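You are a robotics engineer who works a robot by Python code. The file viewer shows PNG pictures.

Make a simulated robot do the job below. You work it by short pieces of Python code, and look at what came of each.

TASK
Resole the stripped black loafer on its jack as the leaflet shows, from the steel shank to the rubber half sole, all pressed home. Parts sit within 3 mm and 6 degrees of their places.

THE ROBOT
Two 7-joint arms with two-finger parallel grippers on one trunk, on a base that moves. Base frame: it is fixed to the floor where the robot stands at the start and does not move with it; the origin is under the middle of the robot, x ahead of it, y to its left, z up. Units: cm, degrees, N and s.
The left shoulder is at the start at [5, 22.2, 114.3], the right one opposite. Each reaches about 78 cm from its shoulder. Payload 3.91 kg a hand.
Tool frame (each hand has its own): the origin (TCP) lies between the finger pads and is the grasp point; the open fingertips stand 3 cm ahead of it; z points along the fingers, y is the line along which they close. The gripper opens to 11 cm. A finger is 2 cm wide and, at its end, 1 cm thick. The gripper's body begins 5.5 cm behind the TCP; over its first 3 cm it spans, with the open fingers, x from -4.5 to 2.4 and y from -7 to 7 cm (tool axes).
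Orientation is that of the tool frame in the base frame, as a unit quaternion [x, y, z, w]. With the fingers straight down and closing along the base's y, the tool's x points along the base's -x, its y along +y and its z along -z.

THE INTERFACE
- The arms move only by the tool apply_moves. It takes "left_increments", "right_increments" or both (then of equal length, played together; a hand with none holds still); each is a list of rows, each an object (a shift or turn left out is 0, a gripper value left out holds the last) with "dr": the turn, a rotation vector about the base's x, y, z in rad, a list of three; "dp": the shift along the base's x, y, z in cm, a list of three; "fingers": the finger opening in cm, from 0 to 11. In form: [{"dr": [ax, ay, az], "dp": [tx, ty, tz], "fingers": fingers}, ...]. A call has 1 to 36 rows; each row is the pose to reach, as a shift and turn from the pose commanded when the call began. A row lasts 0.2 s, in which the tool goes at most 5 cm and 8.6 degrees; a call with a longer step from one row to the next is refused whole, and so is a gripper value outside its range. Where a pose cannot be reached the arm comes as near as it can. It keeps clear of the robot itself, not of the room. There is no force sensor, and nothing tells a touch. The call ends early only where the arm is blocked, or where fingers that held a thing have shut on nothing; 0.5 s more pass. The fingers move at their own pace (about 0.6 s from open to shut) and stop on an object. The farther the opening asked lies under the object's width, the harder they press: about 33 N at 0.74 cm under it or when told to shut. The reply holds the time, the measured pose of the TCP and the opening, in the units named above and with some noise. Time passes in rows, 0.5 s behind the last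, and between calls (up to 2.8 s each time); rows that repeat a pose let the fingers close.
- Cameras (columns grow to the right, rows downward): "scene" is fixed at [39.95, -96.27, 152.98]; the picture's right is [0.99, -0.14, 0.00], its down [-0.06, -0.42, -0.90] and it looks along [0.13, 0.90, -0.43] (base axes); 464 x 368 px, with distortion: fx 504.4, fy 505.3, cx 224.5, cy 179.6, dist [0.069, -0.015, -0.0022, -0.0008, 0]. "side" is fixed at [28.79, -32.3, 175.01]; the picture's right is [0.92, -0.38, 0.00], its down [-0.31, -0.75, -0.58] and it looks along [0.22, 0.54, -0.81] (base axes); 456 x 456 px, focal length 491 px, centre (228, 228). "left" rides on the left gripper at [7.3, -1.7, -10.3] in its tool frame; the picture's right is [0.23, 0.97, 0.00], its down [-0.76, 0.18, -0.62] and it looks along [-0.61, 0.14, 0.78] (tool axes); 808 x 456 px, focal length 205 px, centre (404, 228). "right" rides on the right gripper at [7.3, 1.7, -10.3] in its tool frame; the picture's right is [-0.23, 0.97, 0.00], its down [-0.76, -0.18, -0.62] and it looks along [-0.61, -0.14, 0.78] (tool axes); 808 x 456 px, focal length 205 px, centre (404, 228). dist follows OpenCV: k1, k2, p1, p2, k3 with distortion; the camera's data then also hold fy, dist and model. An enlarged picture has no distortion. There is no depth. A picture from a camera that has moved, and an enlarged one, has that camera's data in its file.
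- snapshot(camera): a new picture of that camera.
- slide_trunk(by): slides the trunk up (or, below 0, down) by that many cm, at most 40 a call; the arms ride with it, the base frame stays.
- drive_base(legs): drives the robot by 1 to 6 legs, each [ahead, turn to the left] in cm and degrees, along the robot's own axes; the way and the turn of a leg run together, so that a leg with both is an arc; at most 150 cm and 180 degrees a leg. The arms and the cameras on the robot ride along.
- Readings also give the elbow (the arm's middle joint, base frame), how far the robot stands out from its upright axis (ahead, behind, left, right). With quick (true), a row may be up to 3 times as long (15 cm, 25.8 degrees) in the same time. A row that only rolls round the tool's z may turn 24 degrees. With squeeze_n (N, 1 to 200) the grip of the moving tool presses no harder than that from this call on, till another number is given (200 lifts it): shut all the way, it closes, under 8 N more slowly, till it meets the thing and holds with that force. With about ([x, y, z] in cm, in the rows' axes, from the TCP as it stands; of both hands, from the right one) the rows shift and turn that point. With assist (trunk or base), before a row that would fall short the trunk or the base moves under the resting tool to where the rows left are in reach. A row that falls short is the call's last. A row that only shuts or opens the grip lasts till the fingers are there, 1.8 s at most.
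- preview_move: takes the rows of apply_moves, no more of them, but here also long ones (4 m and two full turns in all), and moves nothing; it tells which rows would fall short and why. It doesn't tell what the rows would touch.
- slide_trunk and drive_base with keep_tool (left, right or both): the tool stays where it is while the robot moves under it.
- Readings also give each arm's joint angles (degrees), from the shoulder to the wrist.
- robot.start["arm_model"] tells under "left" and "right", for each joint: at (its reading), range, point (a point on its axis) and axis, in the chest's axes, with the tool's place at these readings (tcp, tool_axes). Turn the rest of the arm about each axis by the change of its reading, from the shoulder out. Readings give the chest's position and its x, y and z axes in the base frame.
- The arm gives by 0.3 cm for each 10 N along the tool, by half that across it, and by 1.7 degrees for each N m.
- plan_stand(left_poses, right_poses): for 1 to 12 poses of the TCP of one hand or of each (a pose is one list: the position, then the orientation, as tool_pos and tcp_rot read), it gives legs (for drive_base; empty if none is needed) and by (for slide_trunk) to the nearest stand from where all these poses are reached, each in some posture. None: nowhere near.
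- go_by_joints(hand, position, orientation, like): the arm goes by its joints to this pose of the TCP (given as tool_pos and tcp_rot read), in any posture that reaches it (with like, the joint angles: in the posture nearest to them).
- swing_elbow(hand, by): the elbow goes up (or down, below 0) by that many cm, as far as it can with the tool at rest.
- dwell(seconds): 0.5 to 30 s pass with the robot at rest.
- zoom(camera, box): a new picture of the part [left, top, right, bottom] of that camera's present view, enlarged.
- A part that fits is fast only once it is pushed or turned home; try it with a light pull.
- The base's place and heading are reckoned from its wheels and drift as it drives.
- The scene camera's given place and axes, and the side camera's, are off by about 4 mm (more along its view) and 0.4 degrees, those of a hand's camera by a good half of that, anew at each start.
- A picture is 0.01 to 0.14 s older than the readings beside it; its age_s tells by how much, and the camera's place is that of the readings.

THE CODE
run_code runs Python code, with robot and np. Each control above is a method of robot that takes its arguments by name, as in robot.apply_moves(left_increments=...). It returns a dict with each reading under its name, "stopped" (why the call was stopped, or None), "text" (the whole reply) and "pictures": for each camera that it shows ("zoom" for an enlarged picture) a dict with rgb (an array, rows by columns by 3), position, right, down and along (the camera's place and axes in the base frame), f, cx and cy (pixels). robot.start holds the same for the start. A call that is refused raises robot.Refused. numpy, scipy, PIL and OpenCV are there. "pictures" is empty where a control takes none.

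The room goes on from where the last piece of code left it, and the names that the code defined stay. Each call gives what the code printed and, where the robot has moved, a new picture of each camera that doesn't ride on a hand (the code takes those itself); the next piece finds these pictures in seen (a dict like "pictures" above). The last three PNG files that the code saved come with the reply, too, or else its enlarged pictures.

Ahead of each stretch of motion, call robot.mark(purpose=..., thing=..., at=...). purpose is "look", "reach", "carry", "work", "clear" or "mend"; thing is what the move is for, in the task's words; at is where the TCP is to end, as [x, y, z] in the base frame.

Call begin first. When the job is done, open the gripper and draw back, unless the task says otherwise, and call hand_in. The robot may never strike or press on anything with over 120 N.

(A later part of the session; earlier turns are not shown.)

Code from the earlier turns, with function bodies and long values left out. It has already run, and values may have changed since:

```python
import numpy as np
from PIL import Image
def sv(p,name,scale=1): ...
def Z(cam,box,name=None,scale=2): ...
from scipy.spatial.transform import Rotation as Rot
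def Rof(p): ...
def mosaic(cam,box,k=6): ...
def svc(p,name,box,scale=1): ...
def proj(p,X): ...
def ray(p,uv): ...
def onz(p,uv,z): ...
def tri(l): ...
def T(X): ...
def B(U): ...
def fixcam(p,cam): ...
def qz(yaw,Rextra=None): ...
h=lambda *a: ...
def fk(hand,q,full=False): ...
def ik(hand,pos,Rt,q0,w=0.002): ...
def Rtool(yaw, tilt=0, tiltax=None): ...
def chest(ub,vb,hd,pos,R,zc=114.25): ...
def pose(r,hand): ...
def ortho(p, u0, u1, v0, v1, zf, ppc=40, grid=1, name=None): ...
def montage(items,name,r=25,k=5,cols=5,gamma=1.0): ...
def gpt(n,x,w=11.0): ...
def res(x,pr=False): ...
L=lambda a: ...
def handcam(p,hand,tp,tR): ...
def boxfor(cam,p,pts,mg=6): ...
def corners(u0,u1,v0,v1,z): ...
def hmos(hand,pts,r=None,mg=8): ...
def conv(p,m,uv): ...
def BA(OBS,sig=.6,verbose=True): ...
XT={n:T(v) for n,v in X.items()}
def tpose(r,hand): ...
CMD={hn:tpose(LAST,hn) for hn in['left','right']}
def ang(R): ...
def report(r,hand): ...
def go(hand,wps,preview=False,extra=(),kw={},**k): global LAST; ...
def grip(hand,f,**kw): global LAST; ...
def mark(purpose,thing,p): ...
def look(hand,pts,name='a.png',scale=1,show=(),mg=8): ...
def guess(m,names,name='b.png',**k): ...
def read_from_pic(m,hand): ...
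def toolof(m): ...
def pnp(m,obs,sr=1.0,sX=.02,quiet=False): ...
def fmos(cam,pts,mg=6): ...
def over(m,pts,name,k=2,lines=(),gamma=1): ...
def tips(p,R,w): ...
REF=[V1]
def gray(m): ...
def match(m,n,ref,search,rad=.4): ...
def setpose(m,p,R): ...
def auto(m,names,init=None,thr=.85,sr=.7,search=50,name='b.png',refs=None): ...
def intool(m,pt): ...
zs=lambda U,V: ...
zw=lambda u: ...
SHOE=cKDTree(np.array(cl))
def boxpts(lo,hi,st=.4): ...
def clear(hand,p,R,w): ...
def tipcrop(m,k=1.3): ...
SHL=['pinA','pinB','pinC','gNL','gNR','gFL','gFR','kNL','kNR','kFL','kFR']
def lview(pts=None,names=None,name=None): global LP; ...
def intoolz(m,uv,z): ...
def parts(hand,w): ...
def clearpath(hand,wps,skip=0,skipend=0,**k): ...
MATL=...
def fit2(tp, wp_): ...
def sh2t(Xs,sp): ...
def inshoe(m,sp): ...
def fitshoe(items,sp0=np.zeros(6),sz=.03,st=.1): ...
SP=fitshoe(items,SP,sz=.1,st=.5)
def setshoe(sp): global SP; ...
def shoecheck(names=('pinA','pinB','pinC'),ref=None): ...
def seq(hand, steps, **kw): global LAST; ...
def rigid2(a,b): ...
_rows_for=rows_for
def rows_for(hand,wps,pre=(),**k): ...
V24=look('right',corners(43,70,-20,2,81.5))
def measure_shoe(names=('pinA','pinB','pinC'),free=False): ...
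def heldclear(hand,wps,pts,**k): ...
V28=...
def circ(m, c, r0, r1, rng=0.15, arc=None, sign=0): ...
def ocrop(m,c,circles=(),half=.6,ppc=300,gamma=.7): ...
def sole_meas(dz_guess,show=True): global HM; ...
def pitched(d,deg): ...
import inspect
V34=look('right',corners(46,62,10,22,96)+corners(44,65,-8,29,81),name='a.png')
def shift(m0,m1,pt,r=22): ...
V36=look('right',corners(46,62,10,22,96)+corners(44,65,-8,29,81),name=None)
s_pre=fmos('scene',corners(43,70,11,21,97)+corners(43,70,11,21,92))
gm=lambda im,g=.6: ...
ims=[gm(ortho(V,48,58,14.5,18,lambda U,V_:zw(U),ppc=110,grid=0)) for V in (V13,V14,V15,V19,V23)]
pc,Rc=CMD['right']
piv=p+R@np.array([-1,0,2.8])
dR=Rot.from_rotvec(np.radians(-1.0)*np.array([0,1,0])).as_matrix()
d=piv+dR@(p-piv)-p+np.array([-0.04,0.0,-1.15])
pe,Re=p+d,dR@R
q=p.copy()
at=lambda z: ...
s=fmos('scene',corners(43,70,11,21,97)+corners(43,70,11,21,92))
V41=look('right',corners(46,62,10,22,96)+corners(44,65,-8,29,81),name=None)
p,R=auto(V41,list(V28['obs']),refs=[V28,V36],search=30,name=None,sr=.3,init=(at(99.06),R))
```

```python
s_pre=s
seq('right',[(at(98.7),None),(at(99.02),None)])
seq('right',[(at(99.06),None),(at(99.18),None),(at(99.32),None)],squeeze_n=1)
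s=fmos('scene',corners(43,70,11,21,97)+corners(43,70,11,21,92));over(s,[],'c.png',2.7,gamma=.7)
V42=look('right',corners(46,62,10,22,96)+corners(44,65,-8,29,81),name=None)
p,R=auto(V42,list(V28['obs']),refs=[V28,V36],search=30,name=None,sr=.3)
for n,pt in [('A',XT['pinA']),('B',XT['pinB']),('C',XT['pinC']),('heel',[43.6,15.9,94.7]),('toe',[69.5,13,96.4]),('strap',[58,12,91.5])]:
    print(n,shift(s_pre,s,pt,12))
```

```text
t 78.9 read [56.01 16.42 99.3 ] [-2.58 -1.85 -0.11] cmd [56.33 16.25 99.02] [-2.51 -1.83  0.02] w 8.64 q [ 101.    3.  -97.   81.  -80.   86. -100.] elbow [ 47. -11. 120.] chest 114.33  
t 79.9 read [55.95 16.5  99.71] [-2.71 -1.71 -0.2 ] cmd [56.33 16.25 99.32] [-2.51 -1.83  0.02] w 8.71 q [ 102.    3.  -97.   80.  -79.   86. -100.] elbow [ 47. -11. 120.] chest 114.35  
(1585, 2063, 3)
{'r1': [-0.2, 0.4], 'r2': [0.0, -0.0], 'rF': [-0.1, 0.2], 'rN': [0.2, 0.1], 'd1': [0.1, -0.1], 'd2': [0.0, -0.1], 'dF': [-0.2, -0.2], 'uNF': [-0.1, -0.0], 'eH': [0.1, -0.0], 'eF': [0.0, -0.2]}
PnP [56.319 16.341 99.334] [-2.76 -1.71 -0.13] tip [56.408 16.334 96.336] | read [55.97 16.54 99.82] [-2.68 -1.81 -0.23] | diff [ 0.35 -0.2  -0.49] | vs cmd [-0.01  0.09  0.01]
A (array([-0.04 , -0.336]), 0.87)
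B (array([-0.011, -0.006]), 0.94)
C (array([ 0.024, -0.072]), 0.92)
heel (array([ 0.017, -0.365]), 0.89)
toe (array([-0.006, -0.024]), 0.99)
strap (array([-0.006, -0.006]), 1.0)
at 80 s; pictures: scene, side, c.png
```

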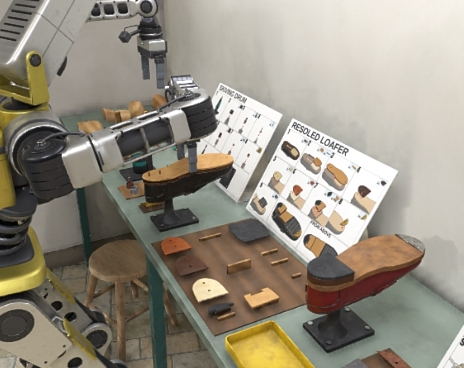

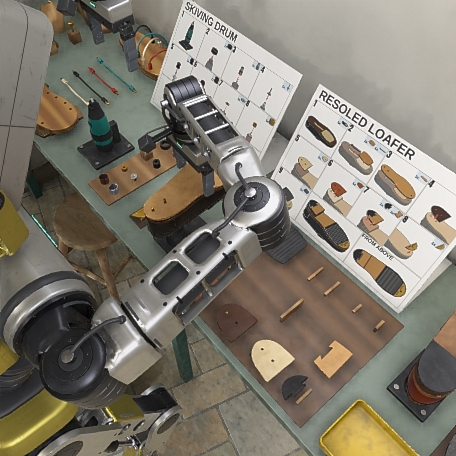

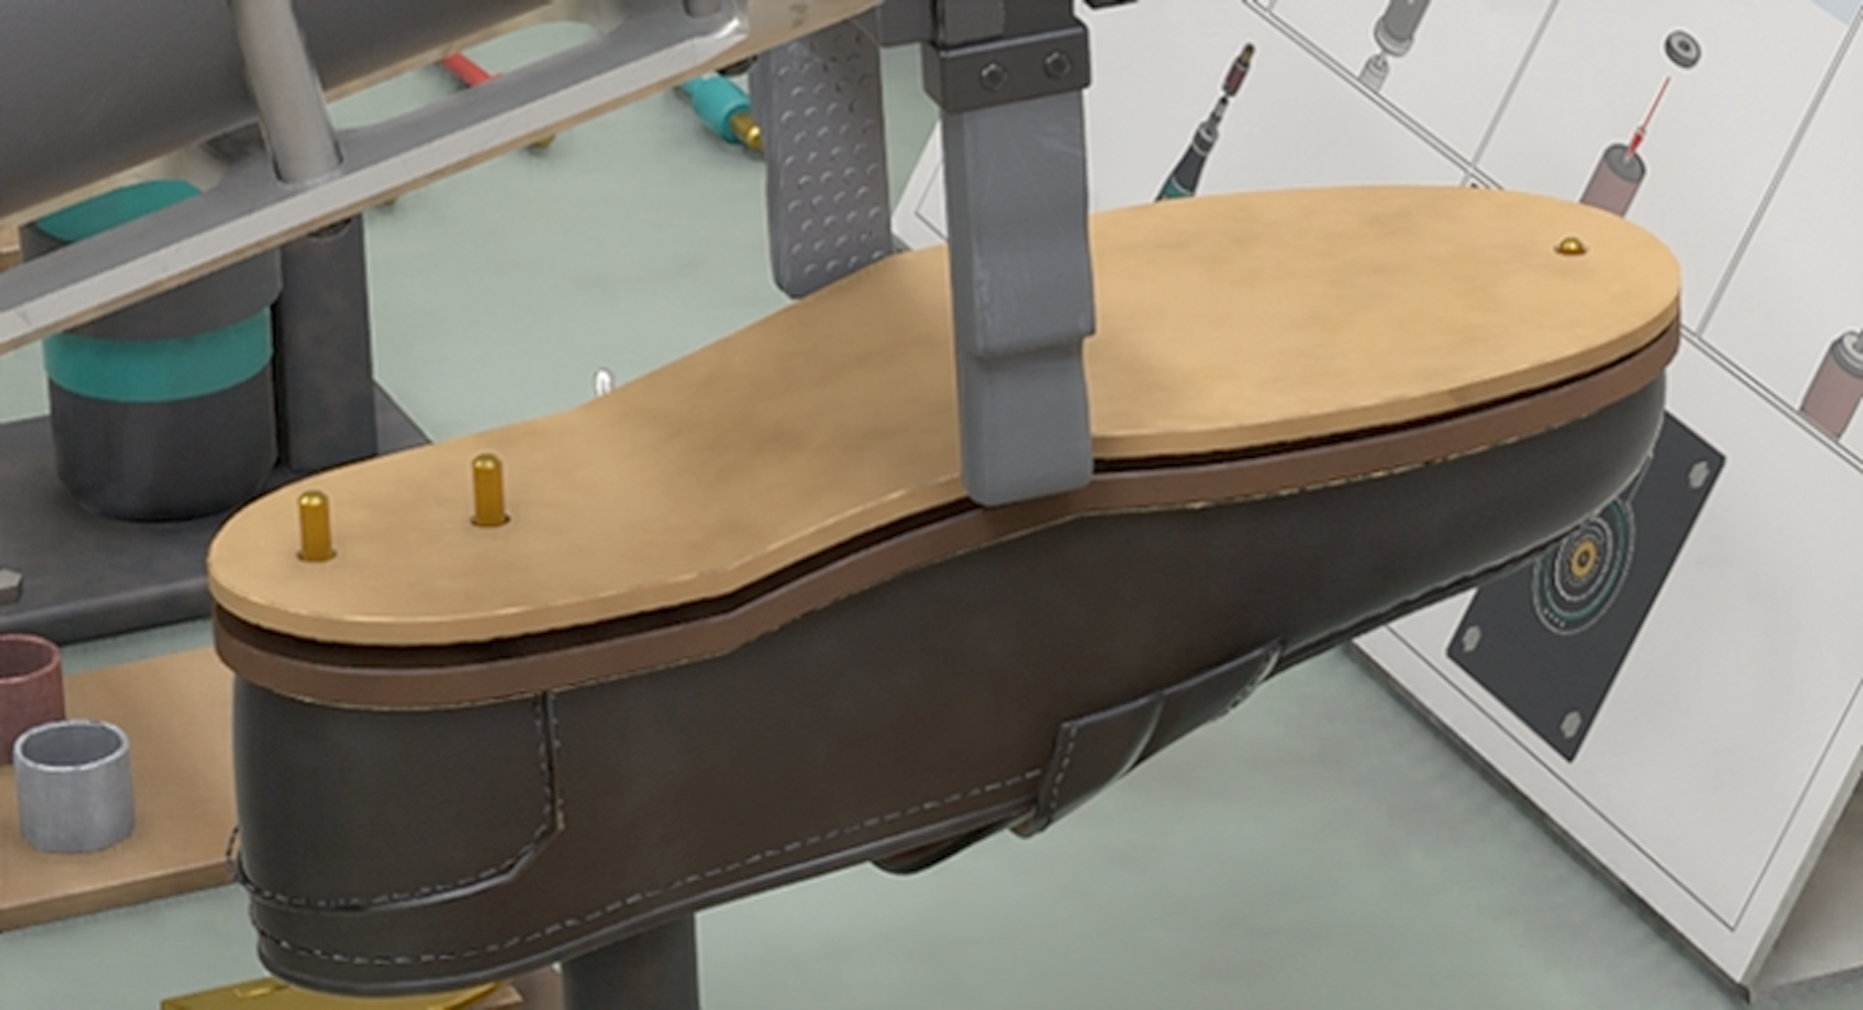

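```python
seq('right',[(at(99.1),None),(at(98.85),None),(at(98.5),None),(at(98.1),None),(at(97.7),None),(at(97.4),None),(at(97.2),None),(at(97.15),None),(at(97.1),None)],squeeze_n=200)
s=fmos('scene',corners(43,70,11,21,97)+corners(43,70,11,21,92));over(s,[],'c.png',2.7,gamma=.7)
V43=look('right',corners(46,62,10,22,96)+corners(44,65,-8,29,81),name=None)
p,R=auto(V43,list(V28['obs']),refs=[V28,V36],search=50,name=None,sr=.3,init=(at(99.0),R))
for n,pt in [('A',XT['pinA']),('B',XT['pinB']),('C',XT['pinC']),('heel',[43.6,15.9,94.7]),('toe',[69.5,13,96.4]),('strap',[58,12,91.5])]:
    print(n,shift(s_pre,s,pt,12))
```

```text
t 81.9 read [55.72 16.4  99.25] [-2.39 -3.28 -1.18] cmd [56.33 16.25 97.1 ] [-2.51 -1.83  0.02] w 8.6 q [ 101.    3.  -97.   81.  -81.   86. -100.] elbow [ 47. -11. 120.] chest 114.37  
(1595, 2147, 3)
{'r1': [-0.3, 0.5], 'r2': [0.0, 0.1], 'rF': [0.0, 0.3], 'rN': [-0.2, 0.1], 'd1': [0.3, -0.3], 'd2': [0.1, -0.0], 'dF': [-0.2, -0.1], 'uNF': [-0.1, -0.4], 'eH': [0.4, 0.3], 'eF': [-0.0, -0.4]}
PnP [56.179 16.387 98.924] [-2.42 -3.13 -1.03] tip [56.343 16.333 95.929] | read [55.8  16.59 99.3 ] [-2.41 -3.3  -1.14] | diff [ 0.38 -0.2  -0.37] | vs cmd [-0.15  0.14  1.82]
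A (array([-0.023, -0.023]), 1.0)
B (array([-0.023, -0.011]), 1.0)
C (array([0., 0.]), 1.0)
heel (array([-0.011, -0.029]), 1.0)
toe (array([0.   , 0.006]), 1.0)
strap (array([-0.017, -0.006]), 1.0)
at 82 s; pictures: scene, side, c.png
```

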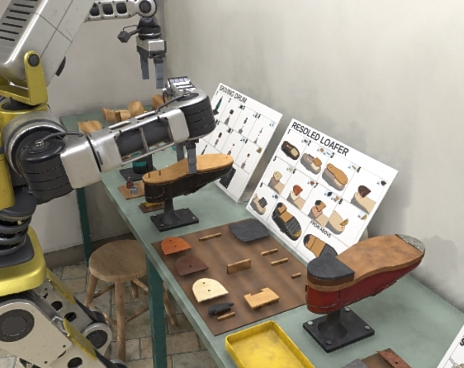

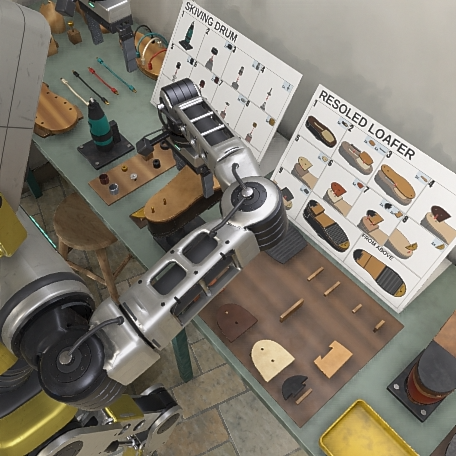

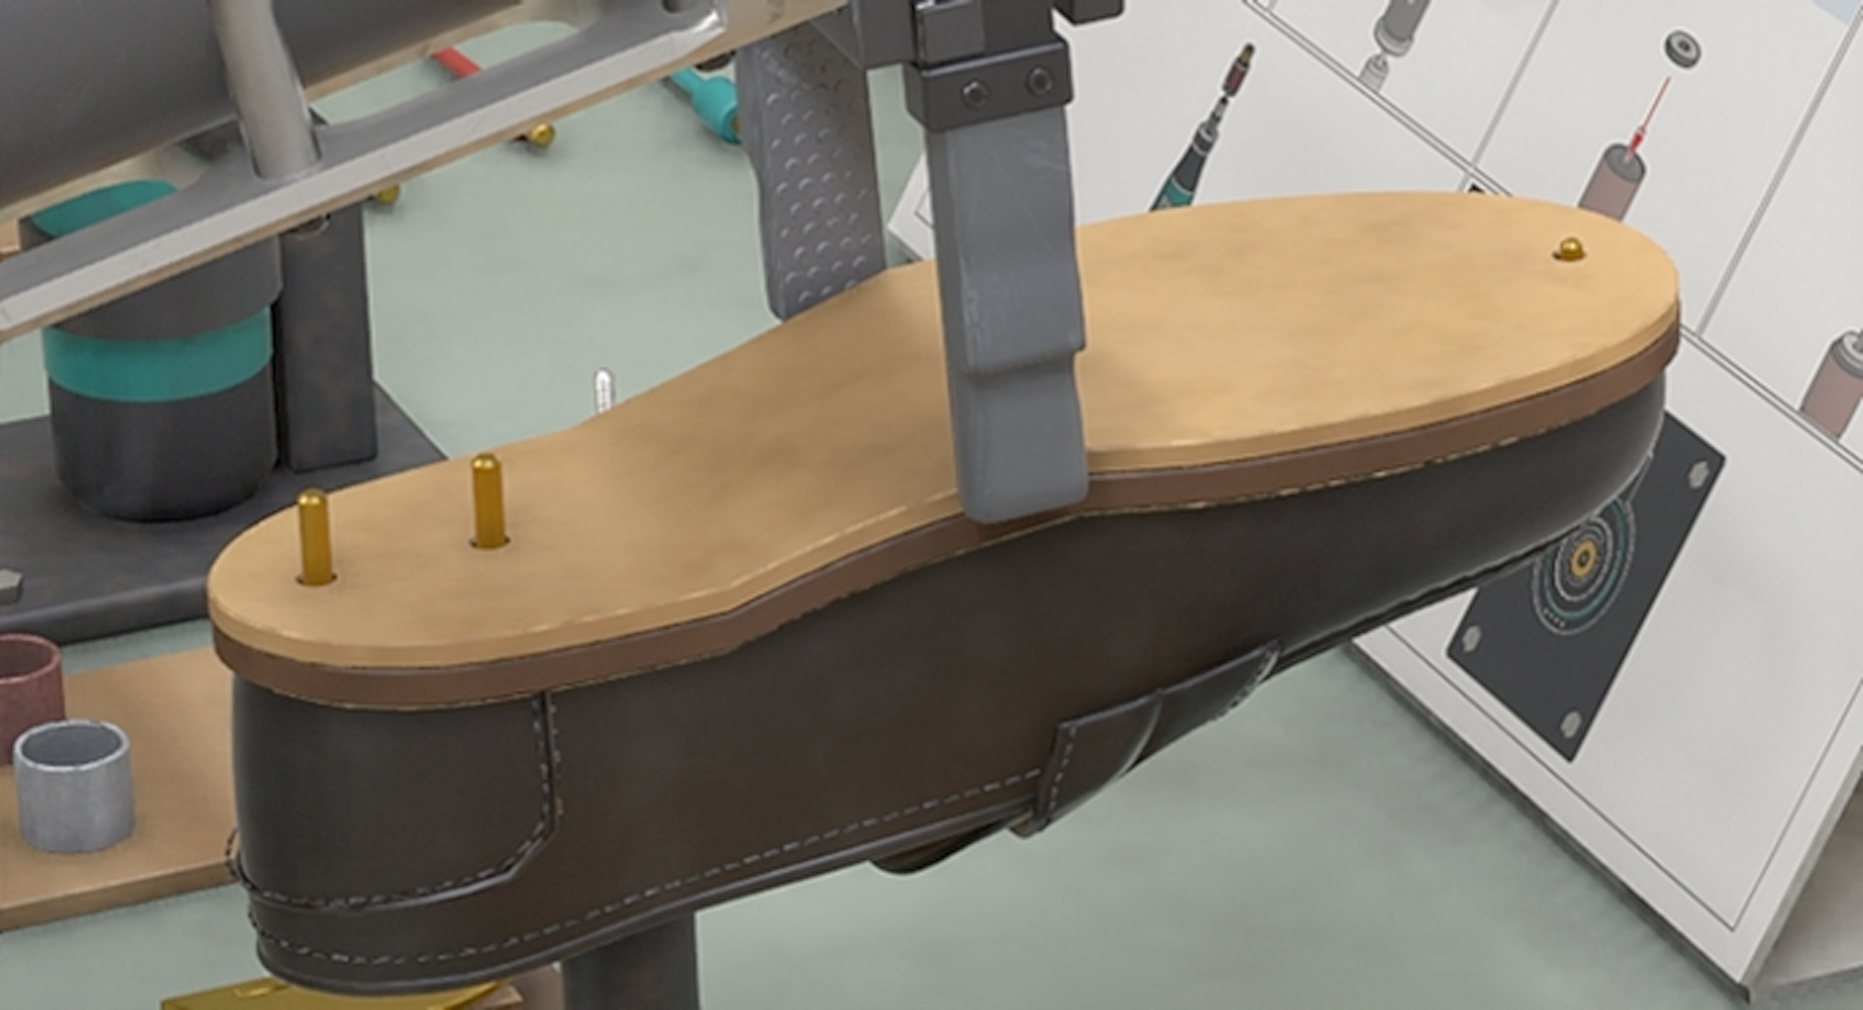

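```python
s_pre=s
seq('right',[(at(97.5),None),(at(98.1),None),(at(98.6),None),(at(98.92),None)])
seq('right',[(at(98.97),None),(at(99.08),None),(at(99.2),None)],squeeze_n=1)
s=fmos('scene',corners(43,70,11,21,97)+corners(43,70,11,21,92));over(s,[],'c.png',2.7,gamma=.7)
V44=look('right',corners(46,62,10,22,96)+corners(44,65,-8,29,81),name=None)
p,R=auto(V44,list(V28['obs']),refs=[V28,V36],search=30,name=None,sr=.3)
for n,pt in [('A',XT['pinA']),('B',XT['pinB']),('C',XT['pinC']),('heel',[43.6,15.9,94.7]),('toe',[69.5,13,96.4]),('strap',[58,12,91.5])]:
    print(n,shift(s_pre,s,pt,12))
```

```text
t 82.9 read [55.77 16.38 99.3 ] [-2.37 -2.21 -0.64] cmd [56.33 16.25 98.92] [-2.51 -1.83  0.02] w 8.6 q [ 101.    3.  -97.   81.  -80.   86. -100.] elbow [ 47. -11. 120.] chest 114.35  
t 83.9 read [55.96 16.32 99.55] [-2.47 -1.91  0.23] cmd [56.33 16.25 99.2 ] [-2.51 -1.83  0.02] w 8.68 q [ 101.    4.  -96.   81.  -80.   86. -100.] elbow [ 47. -11. 120.] chest 114.38  
(1589, 2095, 3)
{'r1': [-0.1, 0.2], 'r2': [-0.0, 0.1], 'rF': [0.1, 0.1], 'rN': [0.0, -0.0], 'd1': [0.1, -0.1], 'd2': [0.0, -0.1], 'dF': [-0.1, -0.0], 'uNF': [-0.1, -0.1], 'eH': [0.2, 0.2], 'eF': [-0.1, -0.3]}
PnP [56.215 16.337 99.131] [-2.43 -1.81  0.03] tip [56.31  16.339 96.133] | read [55.86 16.54 99.55] [-2.39 -1.93  0.18] | diff [ 0.36 -0.21 -0.42] | vs cmd [-0.11  0.09 -0.07]
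A (array([-0.04 , -0.182]), 0.91)
B (array([-0.017, -0.029]), 0.97)
C (array([ 0.006, -0.102]), 0.9)
heel (array([-0.006, -0.143]), 0.97)
toe (array([-0.006, -0.024]), 0.99)
strap (array([-0.017, -0.006]), 1.0)
at 84 s; pictures: scene, side, c.png
```

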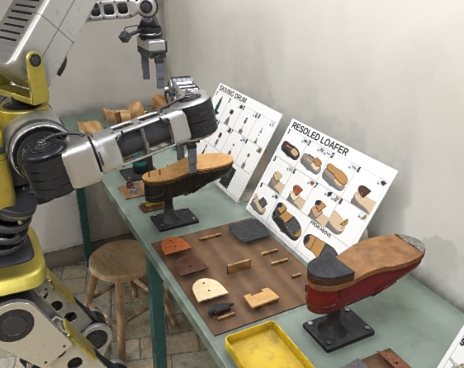

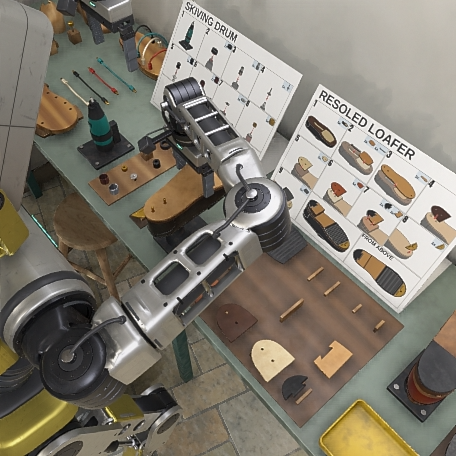

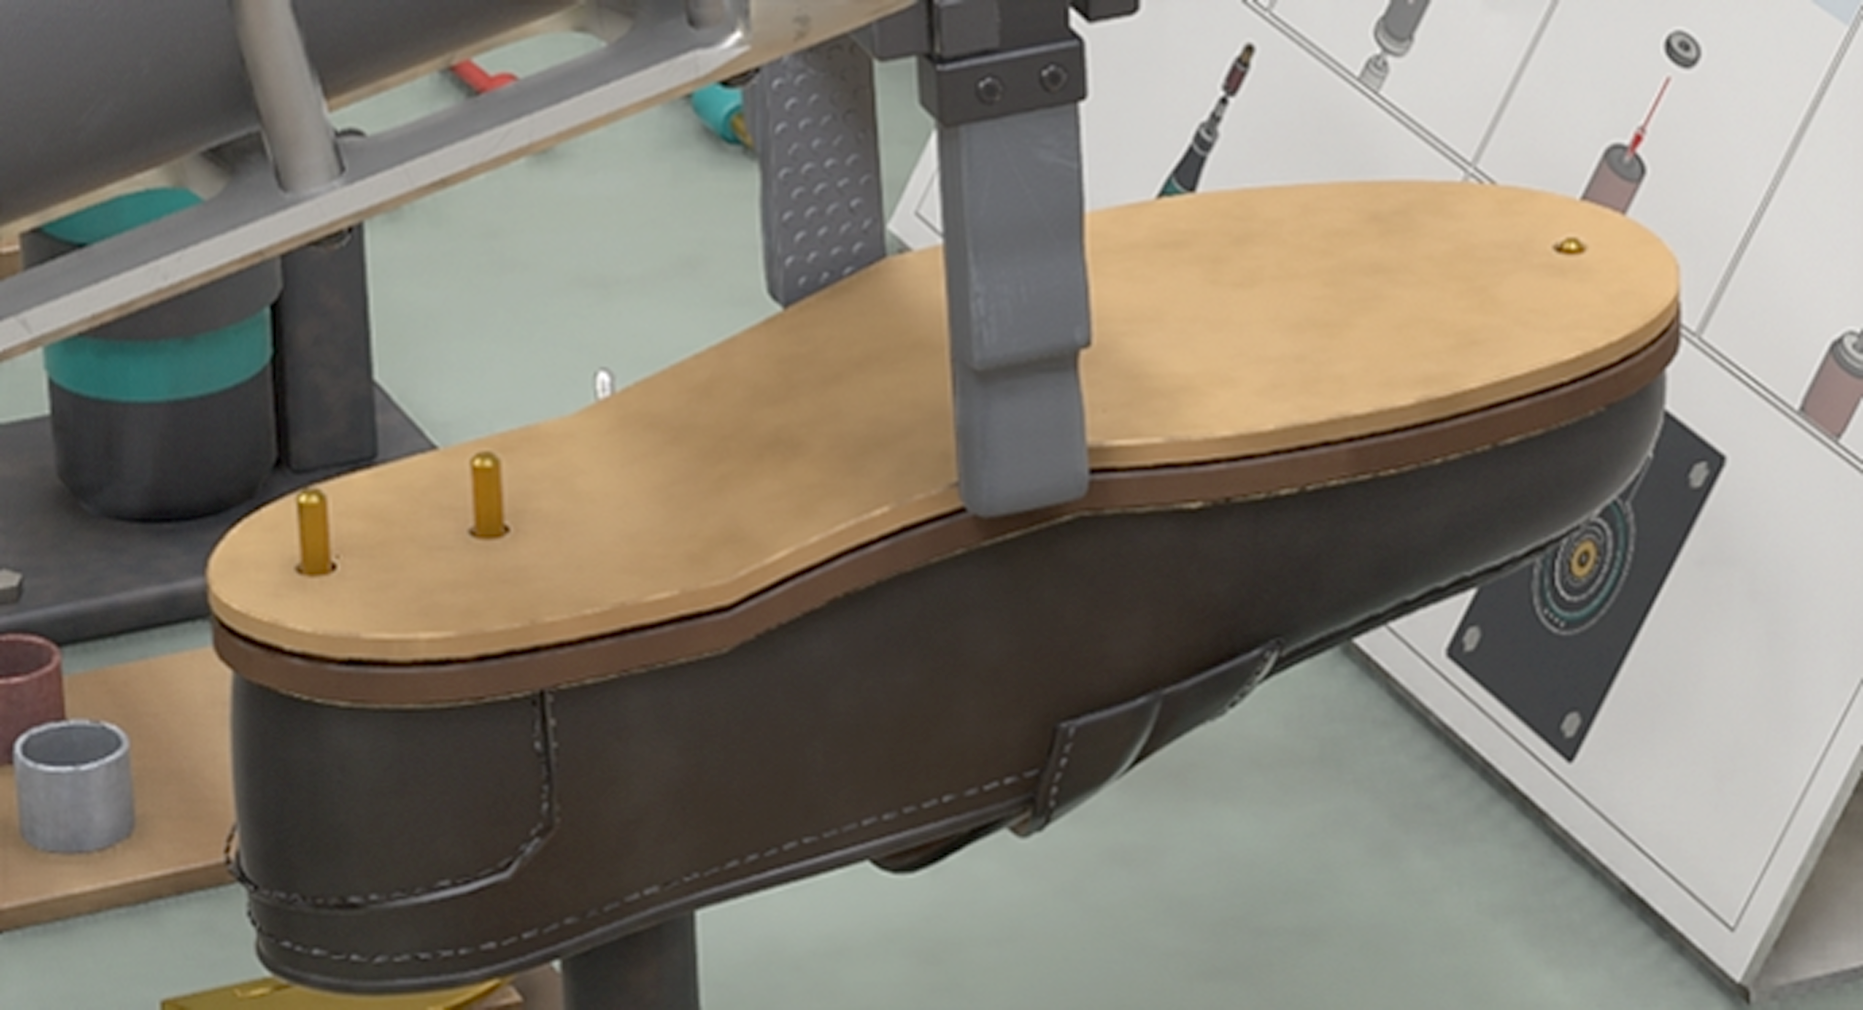

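```python
seq('right',[(at(98.95),None),(at(98.7),None),(at(98.5),None),(at(98.75),None),(at(98.95),None),(at(98.95),9.8)],squeeze_n=14)
CMD['right']=(np.array([p[0],p[1],98.95]),R)
s=fmos('scene',corners(43,70,11,21,97)+corners(43,70,11,21,92));over(s,[],'c.png',2.7,gamma=.7)
print(SP);sp=measure_shoe();print(sp)
ims=[gm(ortho(V,41,52,-13,-2,81.21,ppc=80,grid=1),.7) for V in (V24,V34)]
Image.fromarray(np.hstack(ims)).save('a.png')
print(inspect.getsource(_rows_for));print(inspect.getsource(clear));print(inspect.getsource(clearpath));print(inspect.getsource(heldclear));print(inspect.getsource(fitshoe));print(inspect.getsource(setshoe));print(MATL,SHL)
```

```text
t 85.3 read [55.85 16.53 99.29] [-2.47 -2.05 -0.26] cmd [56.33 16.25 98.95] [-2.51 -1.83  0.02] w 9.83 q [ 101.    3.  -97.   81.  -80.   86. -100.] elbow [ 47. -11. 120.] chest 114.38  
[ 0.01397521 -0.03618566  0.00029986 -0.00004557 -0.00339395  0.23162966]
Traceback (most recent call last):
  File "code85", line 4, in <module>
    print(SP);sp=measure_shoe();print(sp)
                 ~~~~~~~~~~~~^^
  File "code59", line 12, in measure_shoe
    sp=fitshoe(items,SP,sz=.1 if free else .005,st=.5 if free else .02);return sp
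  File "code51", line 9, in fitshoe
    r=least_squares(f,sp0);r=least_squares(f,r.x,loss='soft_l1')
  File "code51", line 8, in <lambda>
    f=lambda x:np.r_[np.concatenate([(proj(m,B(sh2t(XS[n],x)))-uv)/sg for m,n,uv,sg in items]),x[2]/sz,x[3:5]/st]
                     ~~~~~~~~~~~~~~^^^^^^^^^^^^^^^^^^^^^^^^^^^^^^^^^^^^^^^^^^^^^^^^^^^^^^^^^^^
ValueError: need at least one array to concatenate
at 85 s; pictures: scene, side, c.png
```

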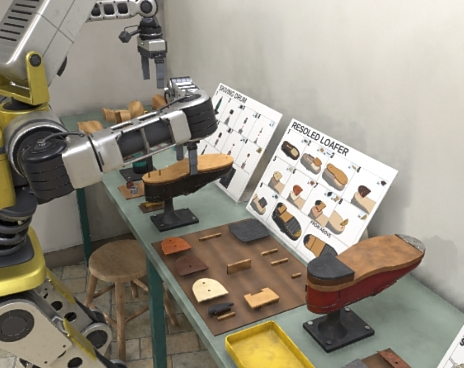

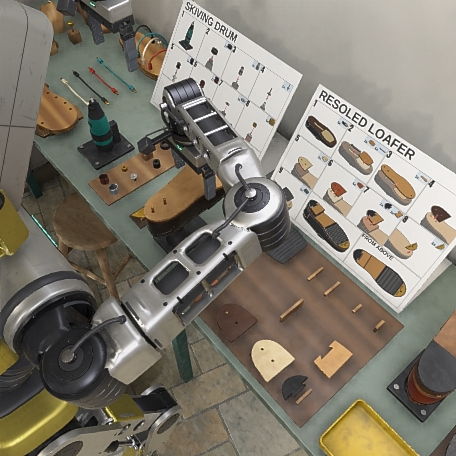

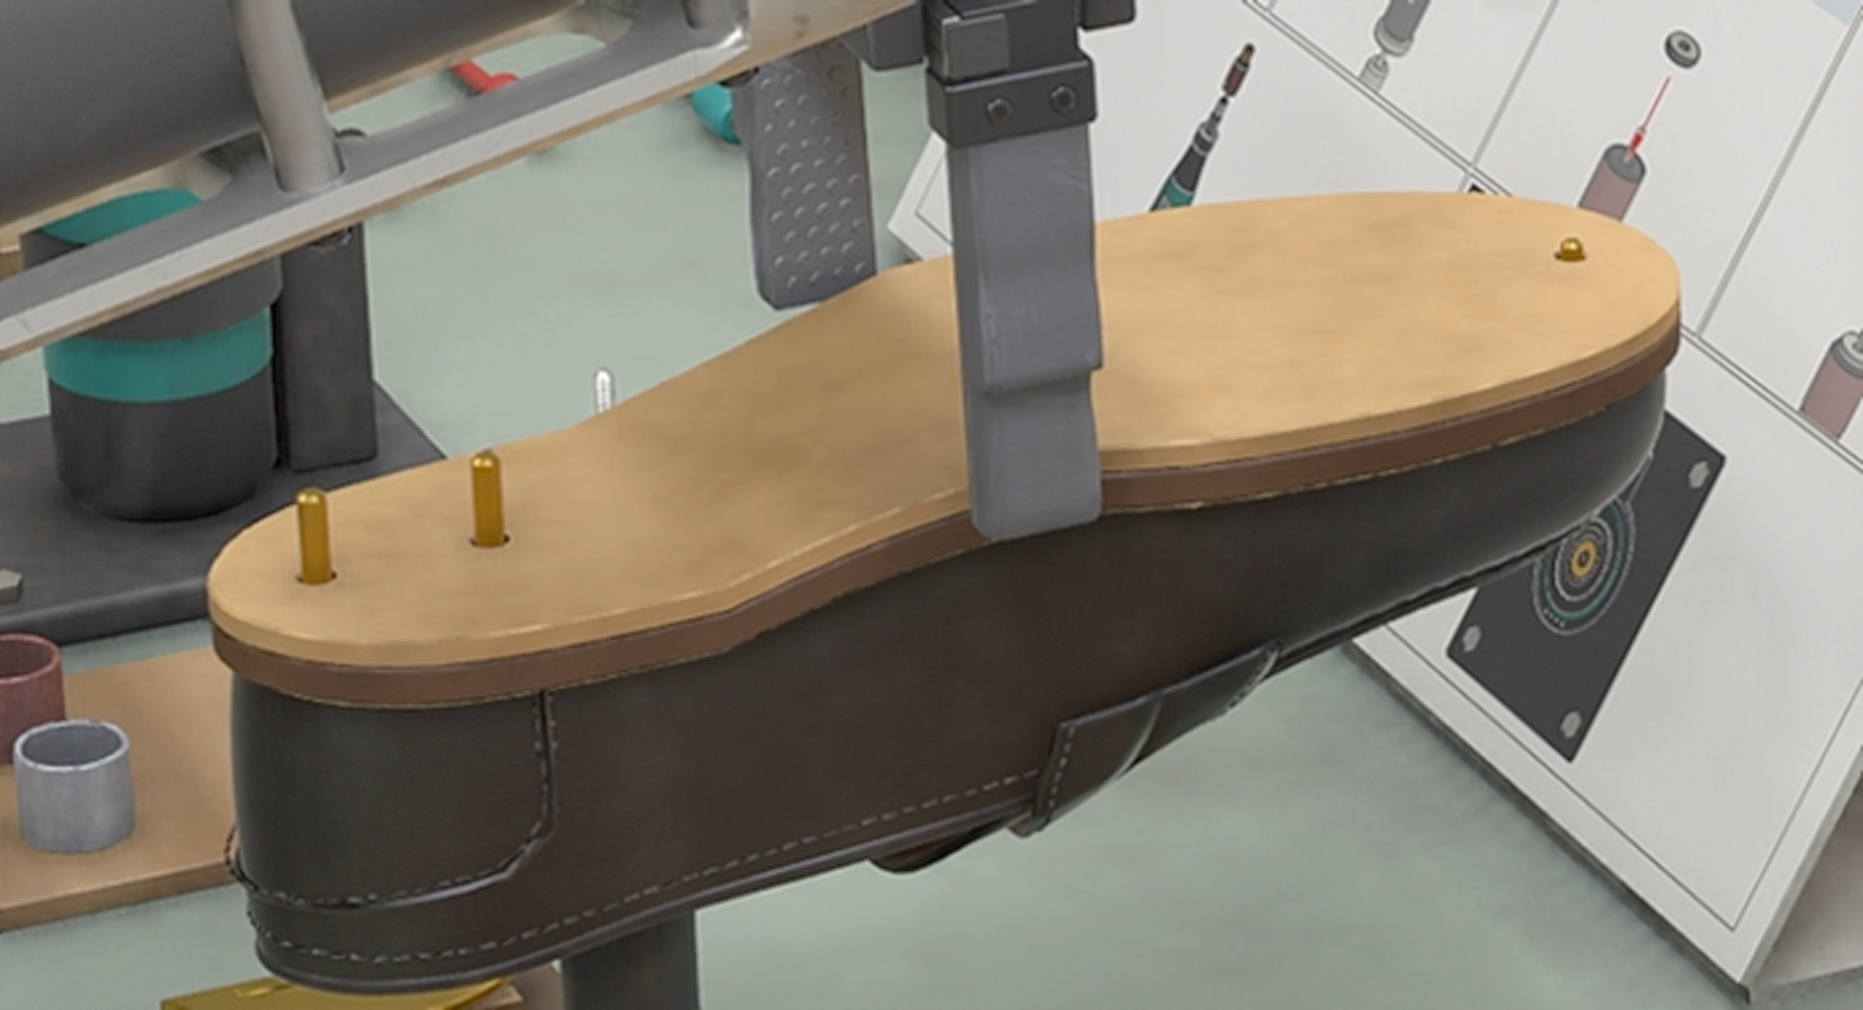

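```python
V45=look('right',corners(44,62,10,22,96.6)+corners(42,65,-12,29,81),name=None)
p,R=auto(V45,list(V28['obs'])+['dN'],refs=[V28,V36,V24],search=30,name=None,sr=.3);CMD['right']=(p,R)
sd=fmos('side',corners(43,52,12,20,96))
ims=[]
for m in (V45,sd):
    for n in ('pinA','pinB'):
        cc,rr,sc_=circ(m,XT[n],.15,.19,rng=.15);print(n,(cc-XT[n]).round(3),rr,sc_);ims.append(ocrop(m,XT[n],[(cc,rr,(0,255,255))]))
Image.fromarray(np.hstack(ims)).save('b.png')
ims=[gm(ortho(V,41,52,-13,-2,81.21,ppc=80,grid=1),.7) for V in (V24,V45)]
Image.fromarray(np.hstack(ims)).save('a.png')
print(MATL,SHL)
```

```text
(1632, 2378, 3)
{'r1': [-0.2, 0.3], 'r2': [0.1, 0.1], 'rF': [-0.1, 0.1], 'rN': [-0.2, 0.1], 'd1': [0.1, -0.1], 'd2': [0.1, -0.1], 'dF': [-0.1, -0.1], 'uNF': [-0.1, -0.2], 'eH': [0.3, 0.2], 'eF': [-0.1, -0.3]}
PnP [56.23  16.353 98.931] [-2.51 -2.05 -0.27] tip [56.337 16.339 95.933] | read [55.92 16.57 99.29] [-2.49 -2.14 -0.36] | diff [ 0.31 -0.22 -0.36] | vs cmd [ 0.01  0.02 -0.02]
pinA [-0.165 -0.165  0.   ] 0.141 0.0
pinB [0.021 0.069 0.   ] 0.17300000000000001 5.9257975
pinA [-0.153 -0.048  0.   ] 0.141 4.8528967
pinB [-0.141 -0.039  0.   ] 0.141 4.961861
['oNB', 'oFB', 'oNF', 'oFF', 'uNF', 'uFF', 'uNB', 'uFB', 'x1', 'x2', 'x3', 'x4', 'mFR', 'tFB', 'tNB', 'tFF', 'tNF', 'cF', 'dF', 'c1', 'c2', 'd1', 'd2', 'cN', 'dN', 'r1', 'r2', 'rF', 'rN', 'mNR', 'mNL', 'mFL', 'w1', 'w2', 'w3', 'w4'] ['pinA', 'pinB', 'pinC', 'gNL', 'gNR', 'gFL', 'gFR', 'kNL', 'kNR', 'kFL', 'kFR']
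at 85 s; pictures: b.png, a.png
```

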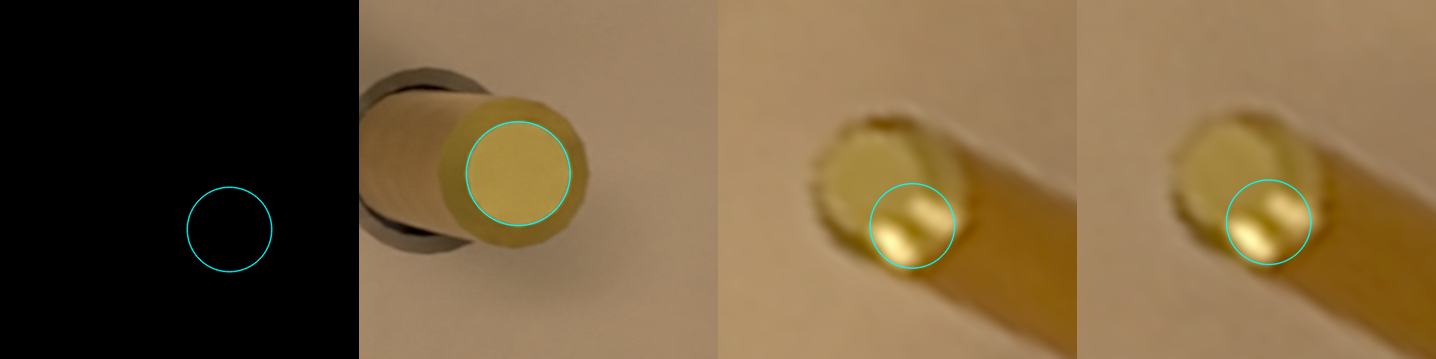

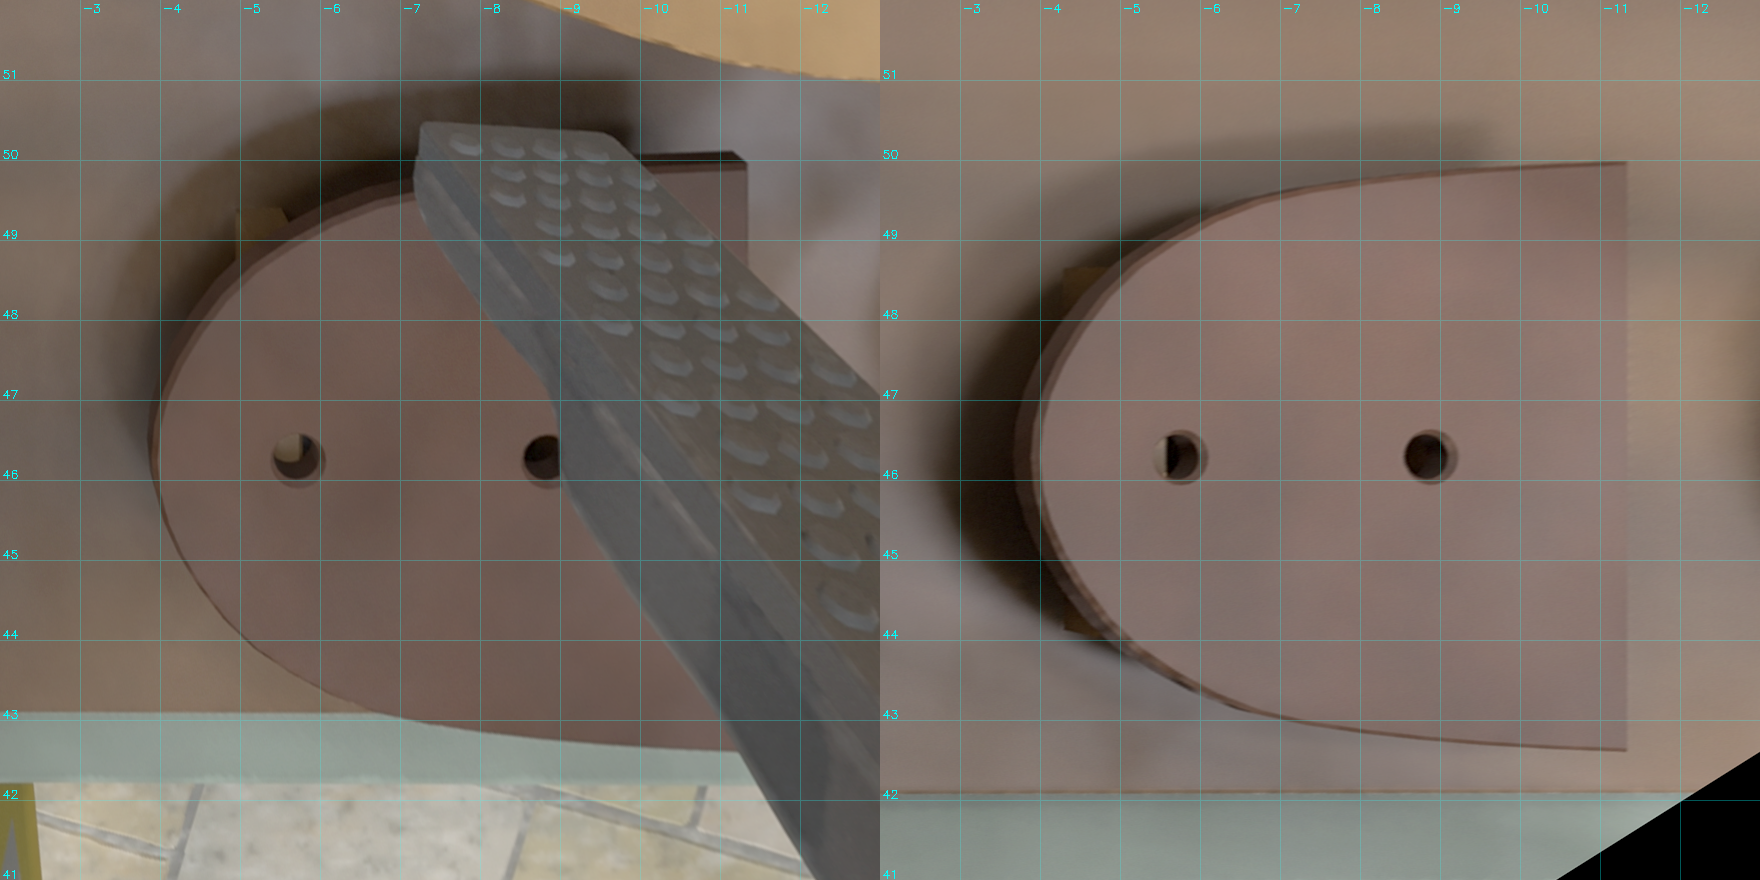

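```python
from scipy.spatial import cKDTree
D0=SHOE.data.copy();top=D0[np.abs(D0[:,2]-zw(D0[:,0]))<.15]
hl=top[top[:,0]<50.8].copy();hl[:,2]=96.7;ff=top[top[:,0]>57.5].copy();ff[:,2]=96.9
SHOE=cKDTree(np.vstack([D0,top+[0,0,.5],hl,hl-[0,0,.8],ff]))
Rg=Rtool(-90.1)
wps=[(np.array([55.8,15.8,102.2]),Rtool(-4),9.8),(np.array([50.5,2.0,101.5]),Rtool(-45),9.0),(np.array([46.4,-7.9,92.0]),Rtool(-86),8.4),(np.array([46.27,-8.1,86.0]),Rg,8.4)]
clearpath('right',wps,pre=(.4,.9))
go('right',wps,preview=True,pre=(.4,.9))
```

```text
{'body': 7.96, 'blk': 8.49, 'cam': 10.11, 'carr': 6.76, 'wrist': 16.72} fingers [ 0.5  0.5  0.6  1.8  2.2  2.2  2.3  2.9  4.8  7.   9.  11.3 13.6 16.  18.2 19.4 19.7 19.7]
18 every row is in reach
at 85 s; pictures: scene, side
```

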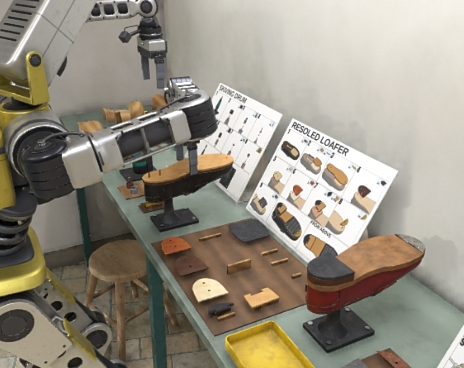

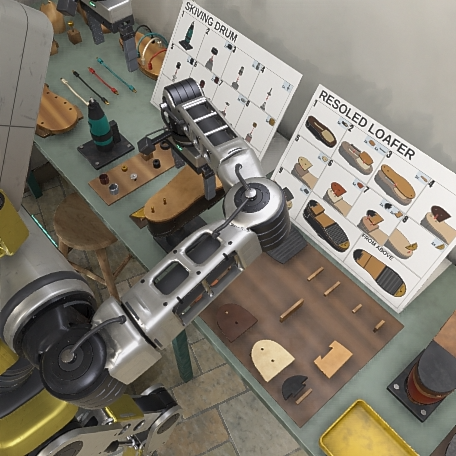

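```python
mark('reach','dark brown heel lift',[46.27,-8.1,83.8])
go('right',wps,pre=(.4,1.2),kw=dict(squeeze_n=200))
V46=look('right',corners(40,62,-30,7,81)+corners(60,73,-8,6,81),name='a.png')
LM=['tFB','tNB','tFF','tNF','cF','cN','c1','c2','d1','d2','dF','dN','r1','r2','rF','rN','uNF','uFF','uNB','uFB','mNR']
p,R=auto(V46,LM,search=50,sr=.4)
print(len(REF),[list(r_['obs']) for r_ in REF])
```

```text
t 89.4 read [45.93 -8.01 86.44] [-89.95   0.    -0.  ] cmd [46.27 -8.1  86.  ] [-90.1   0.   -0. ] w 8.44 q [  95.   52. -116.  127. -101.   70.  -13.] elbow [ 38. -34. 115.] chest 114.64  
(1959, 3752, 3)
{'d1': [1.4, 3.7], 'd2': [0.6, 0.0], 'dF': [0.5, 1.0], 'dN': [2.0, -1.0], 'r2': [-0.9, 0.4], 'rF': [-2.3, -3.3], 'rN': [-0.7, -2.0], 'uNF': [-0.3, 0.9]}
PnP [46.141 -8.16  85.993] [-89.74  -0.69  -0.11] tip [46.177 -8.166 82.993] | read [45.93 -7.94 86.49] [-89.87  -0.02  -0.03] | diff [ 0.21 -0.22 -0.5 ] | vs cmd [-0.13 -0.06 -0.01]
16 [['s1', 's2', 's3', 's4', 'x1', 'x2', 'x3', 'x4', 'oNF', 'oFF', 'h3', 'tFB', 'tNB', 'tNF', 'mFR', 'cF', 'qF', 'qnF', 'qnN', 'w1', 'w2'], ['h1', 'h2', 'h3', 'r1', 'r2', 'rF', 'rN', 'd1', 'd2', 'dF', 'dN', 'c1', 'c2', 'cF', 'cN', 'mNL', 'mNR', 'mFR', 'mFL', 's1', 's2', 's3', 's4', 'tFB', 'tFF', 'tNF', 'tNB', 'uFB', 'uNB', 'uNF', 'uFF', 'eH', 'eN', 'eF'], ['h1', 'h2', 'h3', 'r1', 'r2', 'rF', 'rN', 'd1', 'd2', 'dN', 'c1', 'c2', 'cF', 'cN', 'mNL', 'mNR', 'mFL', 'bNL', 'bNR', 'bFR', 'eH', 'eN'], ['r1', 'r2', 'rN', 'rF', 'h1', 'h2', 'mNL', 'eH', 'eN', 'eF', 'bNL', 'uNB', 'uFB'], ['r1', 'r2', 'rN', 'rF', 'd1', 'd2', 'dN', 'dF', 'c1', 'c2', 'cN', 'cF', 'h1', 'h2', 'h3', 'mNL', 'mNR', 'mFL', 'tNF', 'tFF', 'tFB', 'tNB', 'oNF', 'oFF', 'oFB', 'oNB', 'uNF', 'uNB', 'uFB', 'uFF', 'bNR', 'bFR', 'eH', 'eN', 'eF', 's1', 's2', 'qN', 'qF', 'qnN', 'qnF'], ['h2',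 'bNL', 'bFL', 'eH', 'eN', 'eF', 'oNB', 'oFB', 'uNF', 'uFF'], ['r1', 'r2', 'rF', 'rN', 'd1', 'd2', 'dF', 'dN', 'c1', 'c2', 'cF', 'mFL', 'uNB', 'uNF', 'uFB', 'oNB', 'oFB', 'oNF', 'oFF', 'tNF', 'tFF', 'bFR'], ['r1', 'r2', 'rF', 'bFR', 'bNR', 'h2'], ['r1', 'r2', 'eH', 'eN', 'eF', 'mNL', 'rF', 'rN'], ['r1', 'r2', 'eH', 'eF', 'rF', 'rN', 'uNB', 'uNF'], ['oNB', 'oFB', 'oNF', 'oFF', 'x3', 'x4', 'c1', 'c2', 'uNF', 'cF', 'x1'], ['r1', 'r2', 'eH', 'eF', 'rF', 'uNB', 'uNF'], ['gFL', 'gFR', 'kNL', 'kNR', 'pinC', 'uNF', 'uFF', 'rF', 'r2'], ['uNF', 'uFF', 'rF', 'dF', 'd2', 'x3', 'tFF'], ['uNF', 'uFF', 'dF', 'd2', 'r2', 'rF', 'h2', 'r1', 'rN', 'd1'], ['r1', 'r2', 'rF', 'rN', 'd1', 'd2', 'dF', 'uNF', 'eH', 'eF']]
at 89 s; pictures: scene, side, a.png, b.png
```

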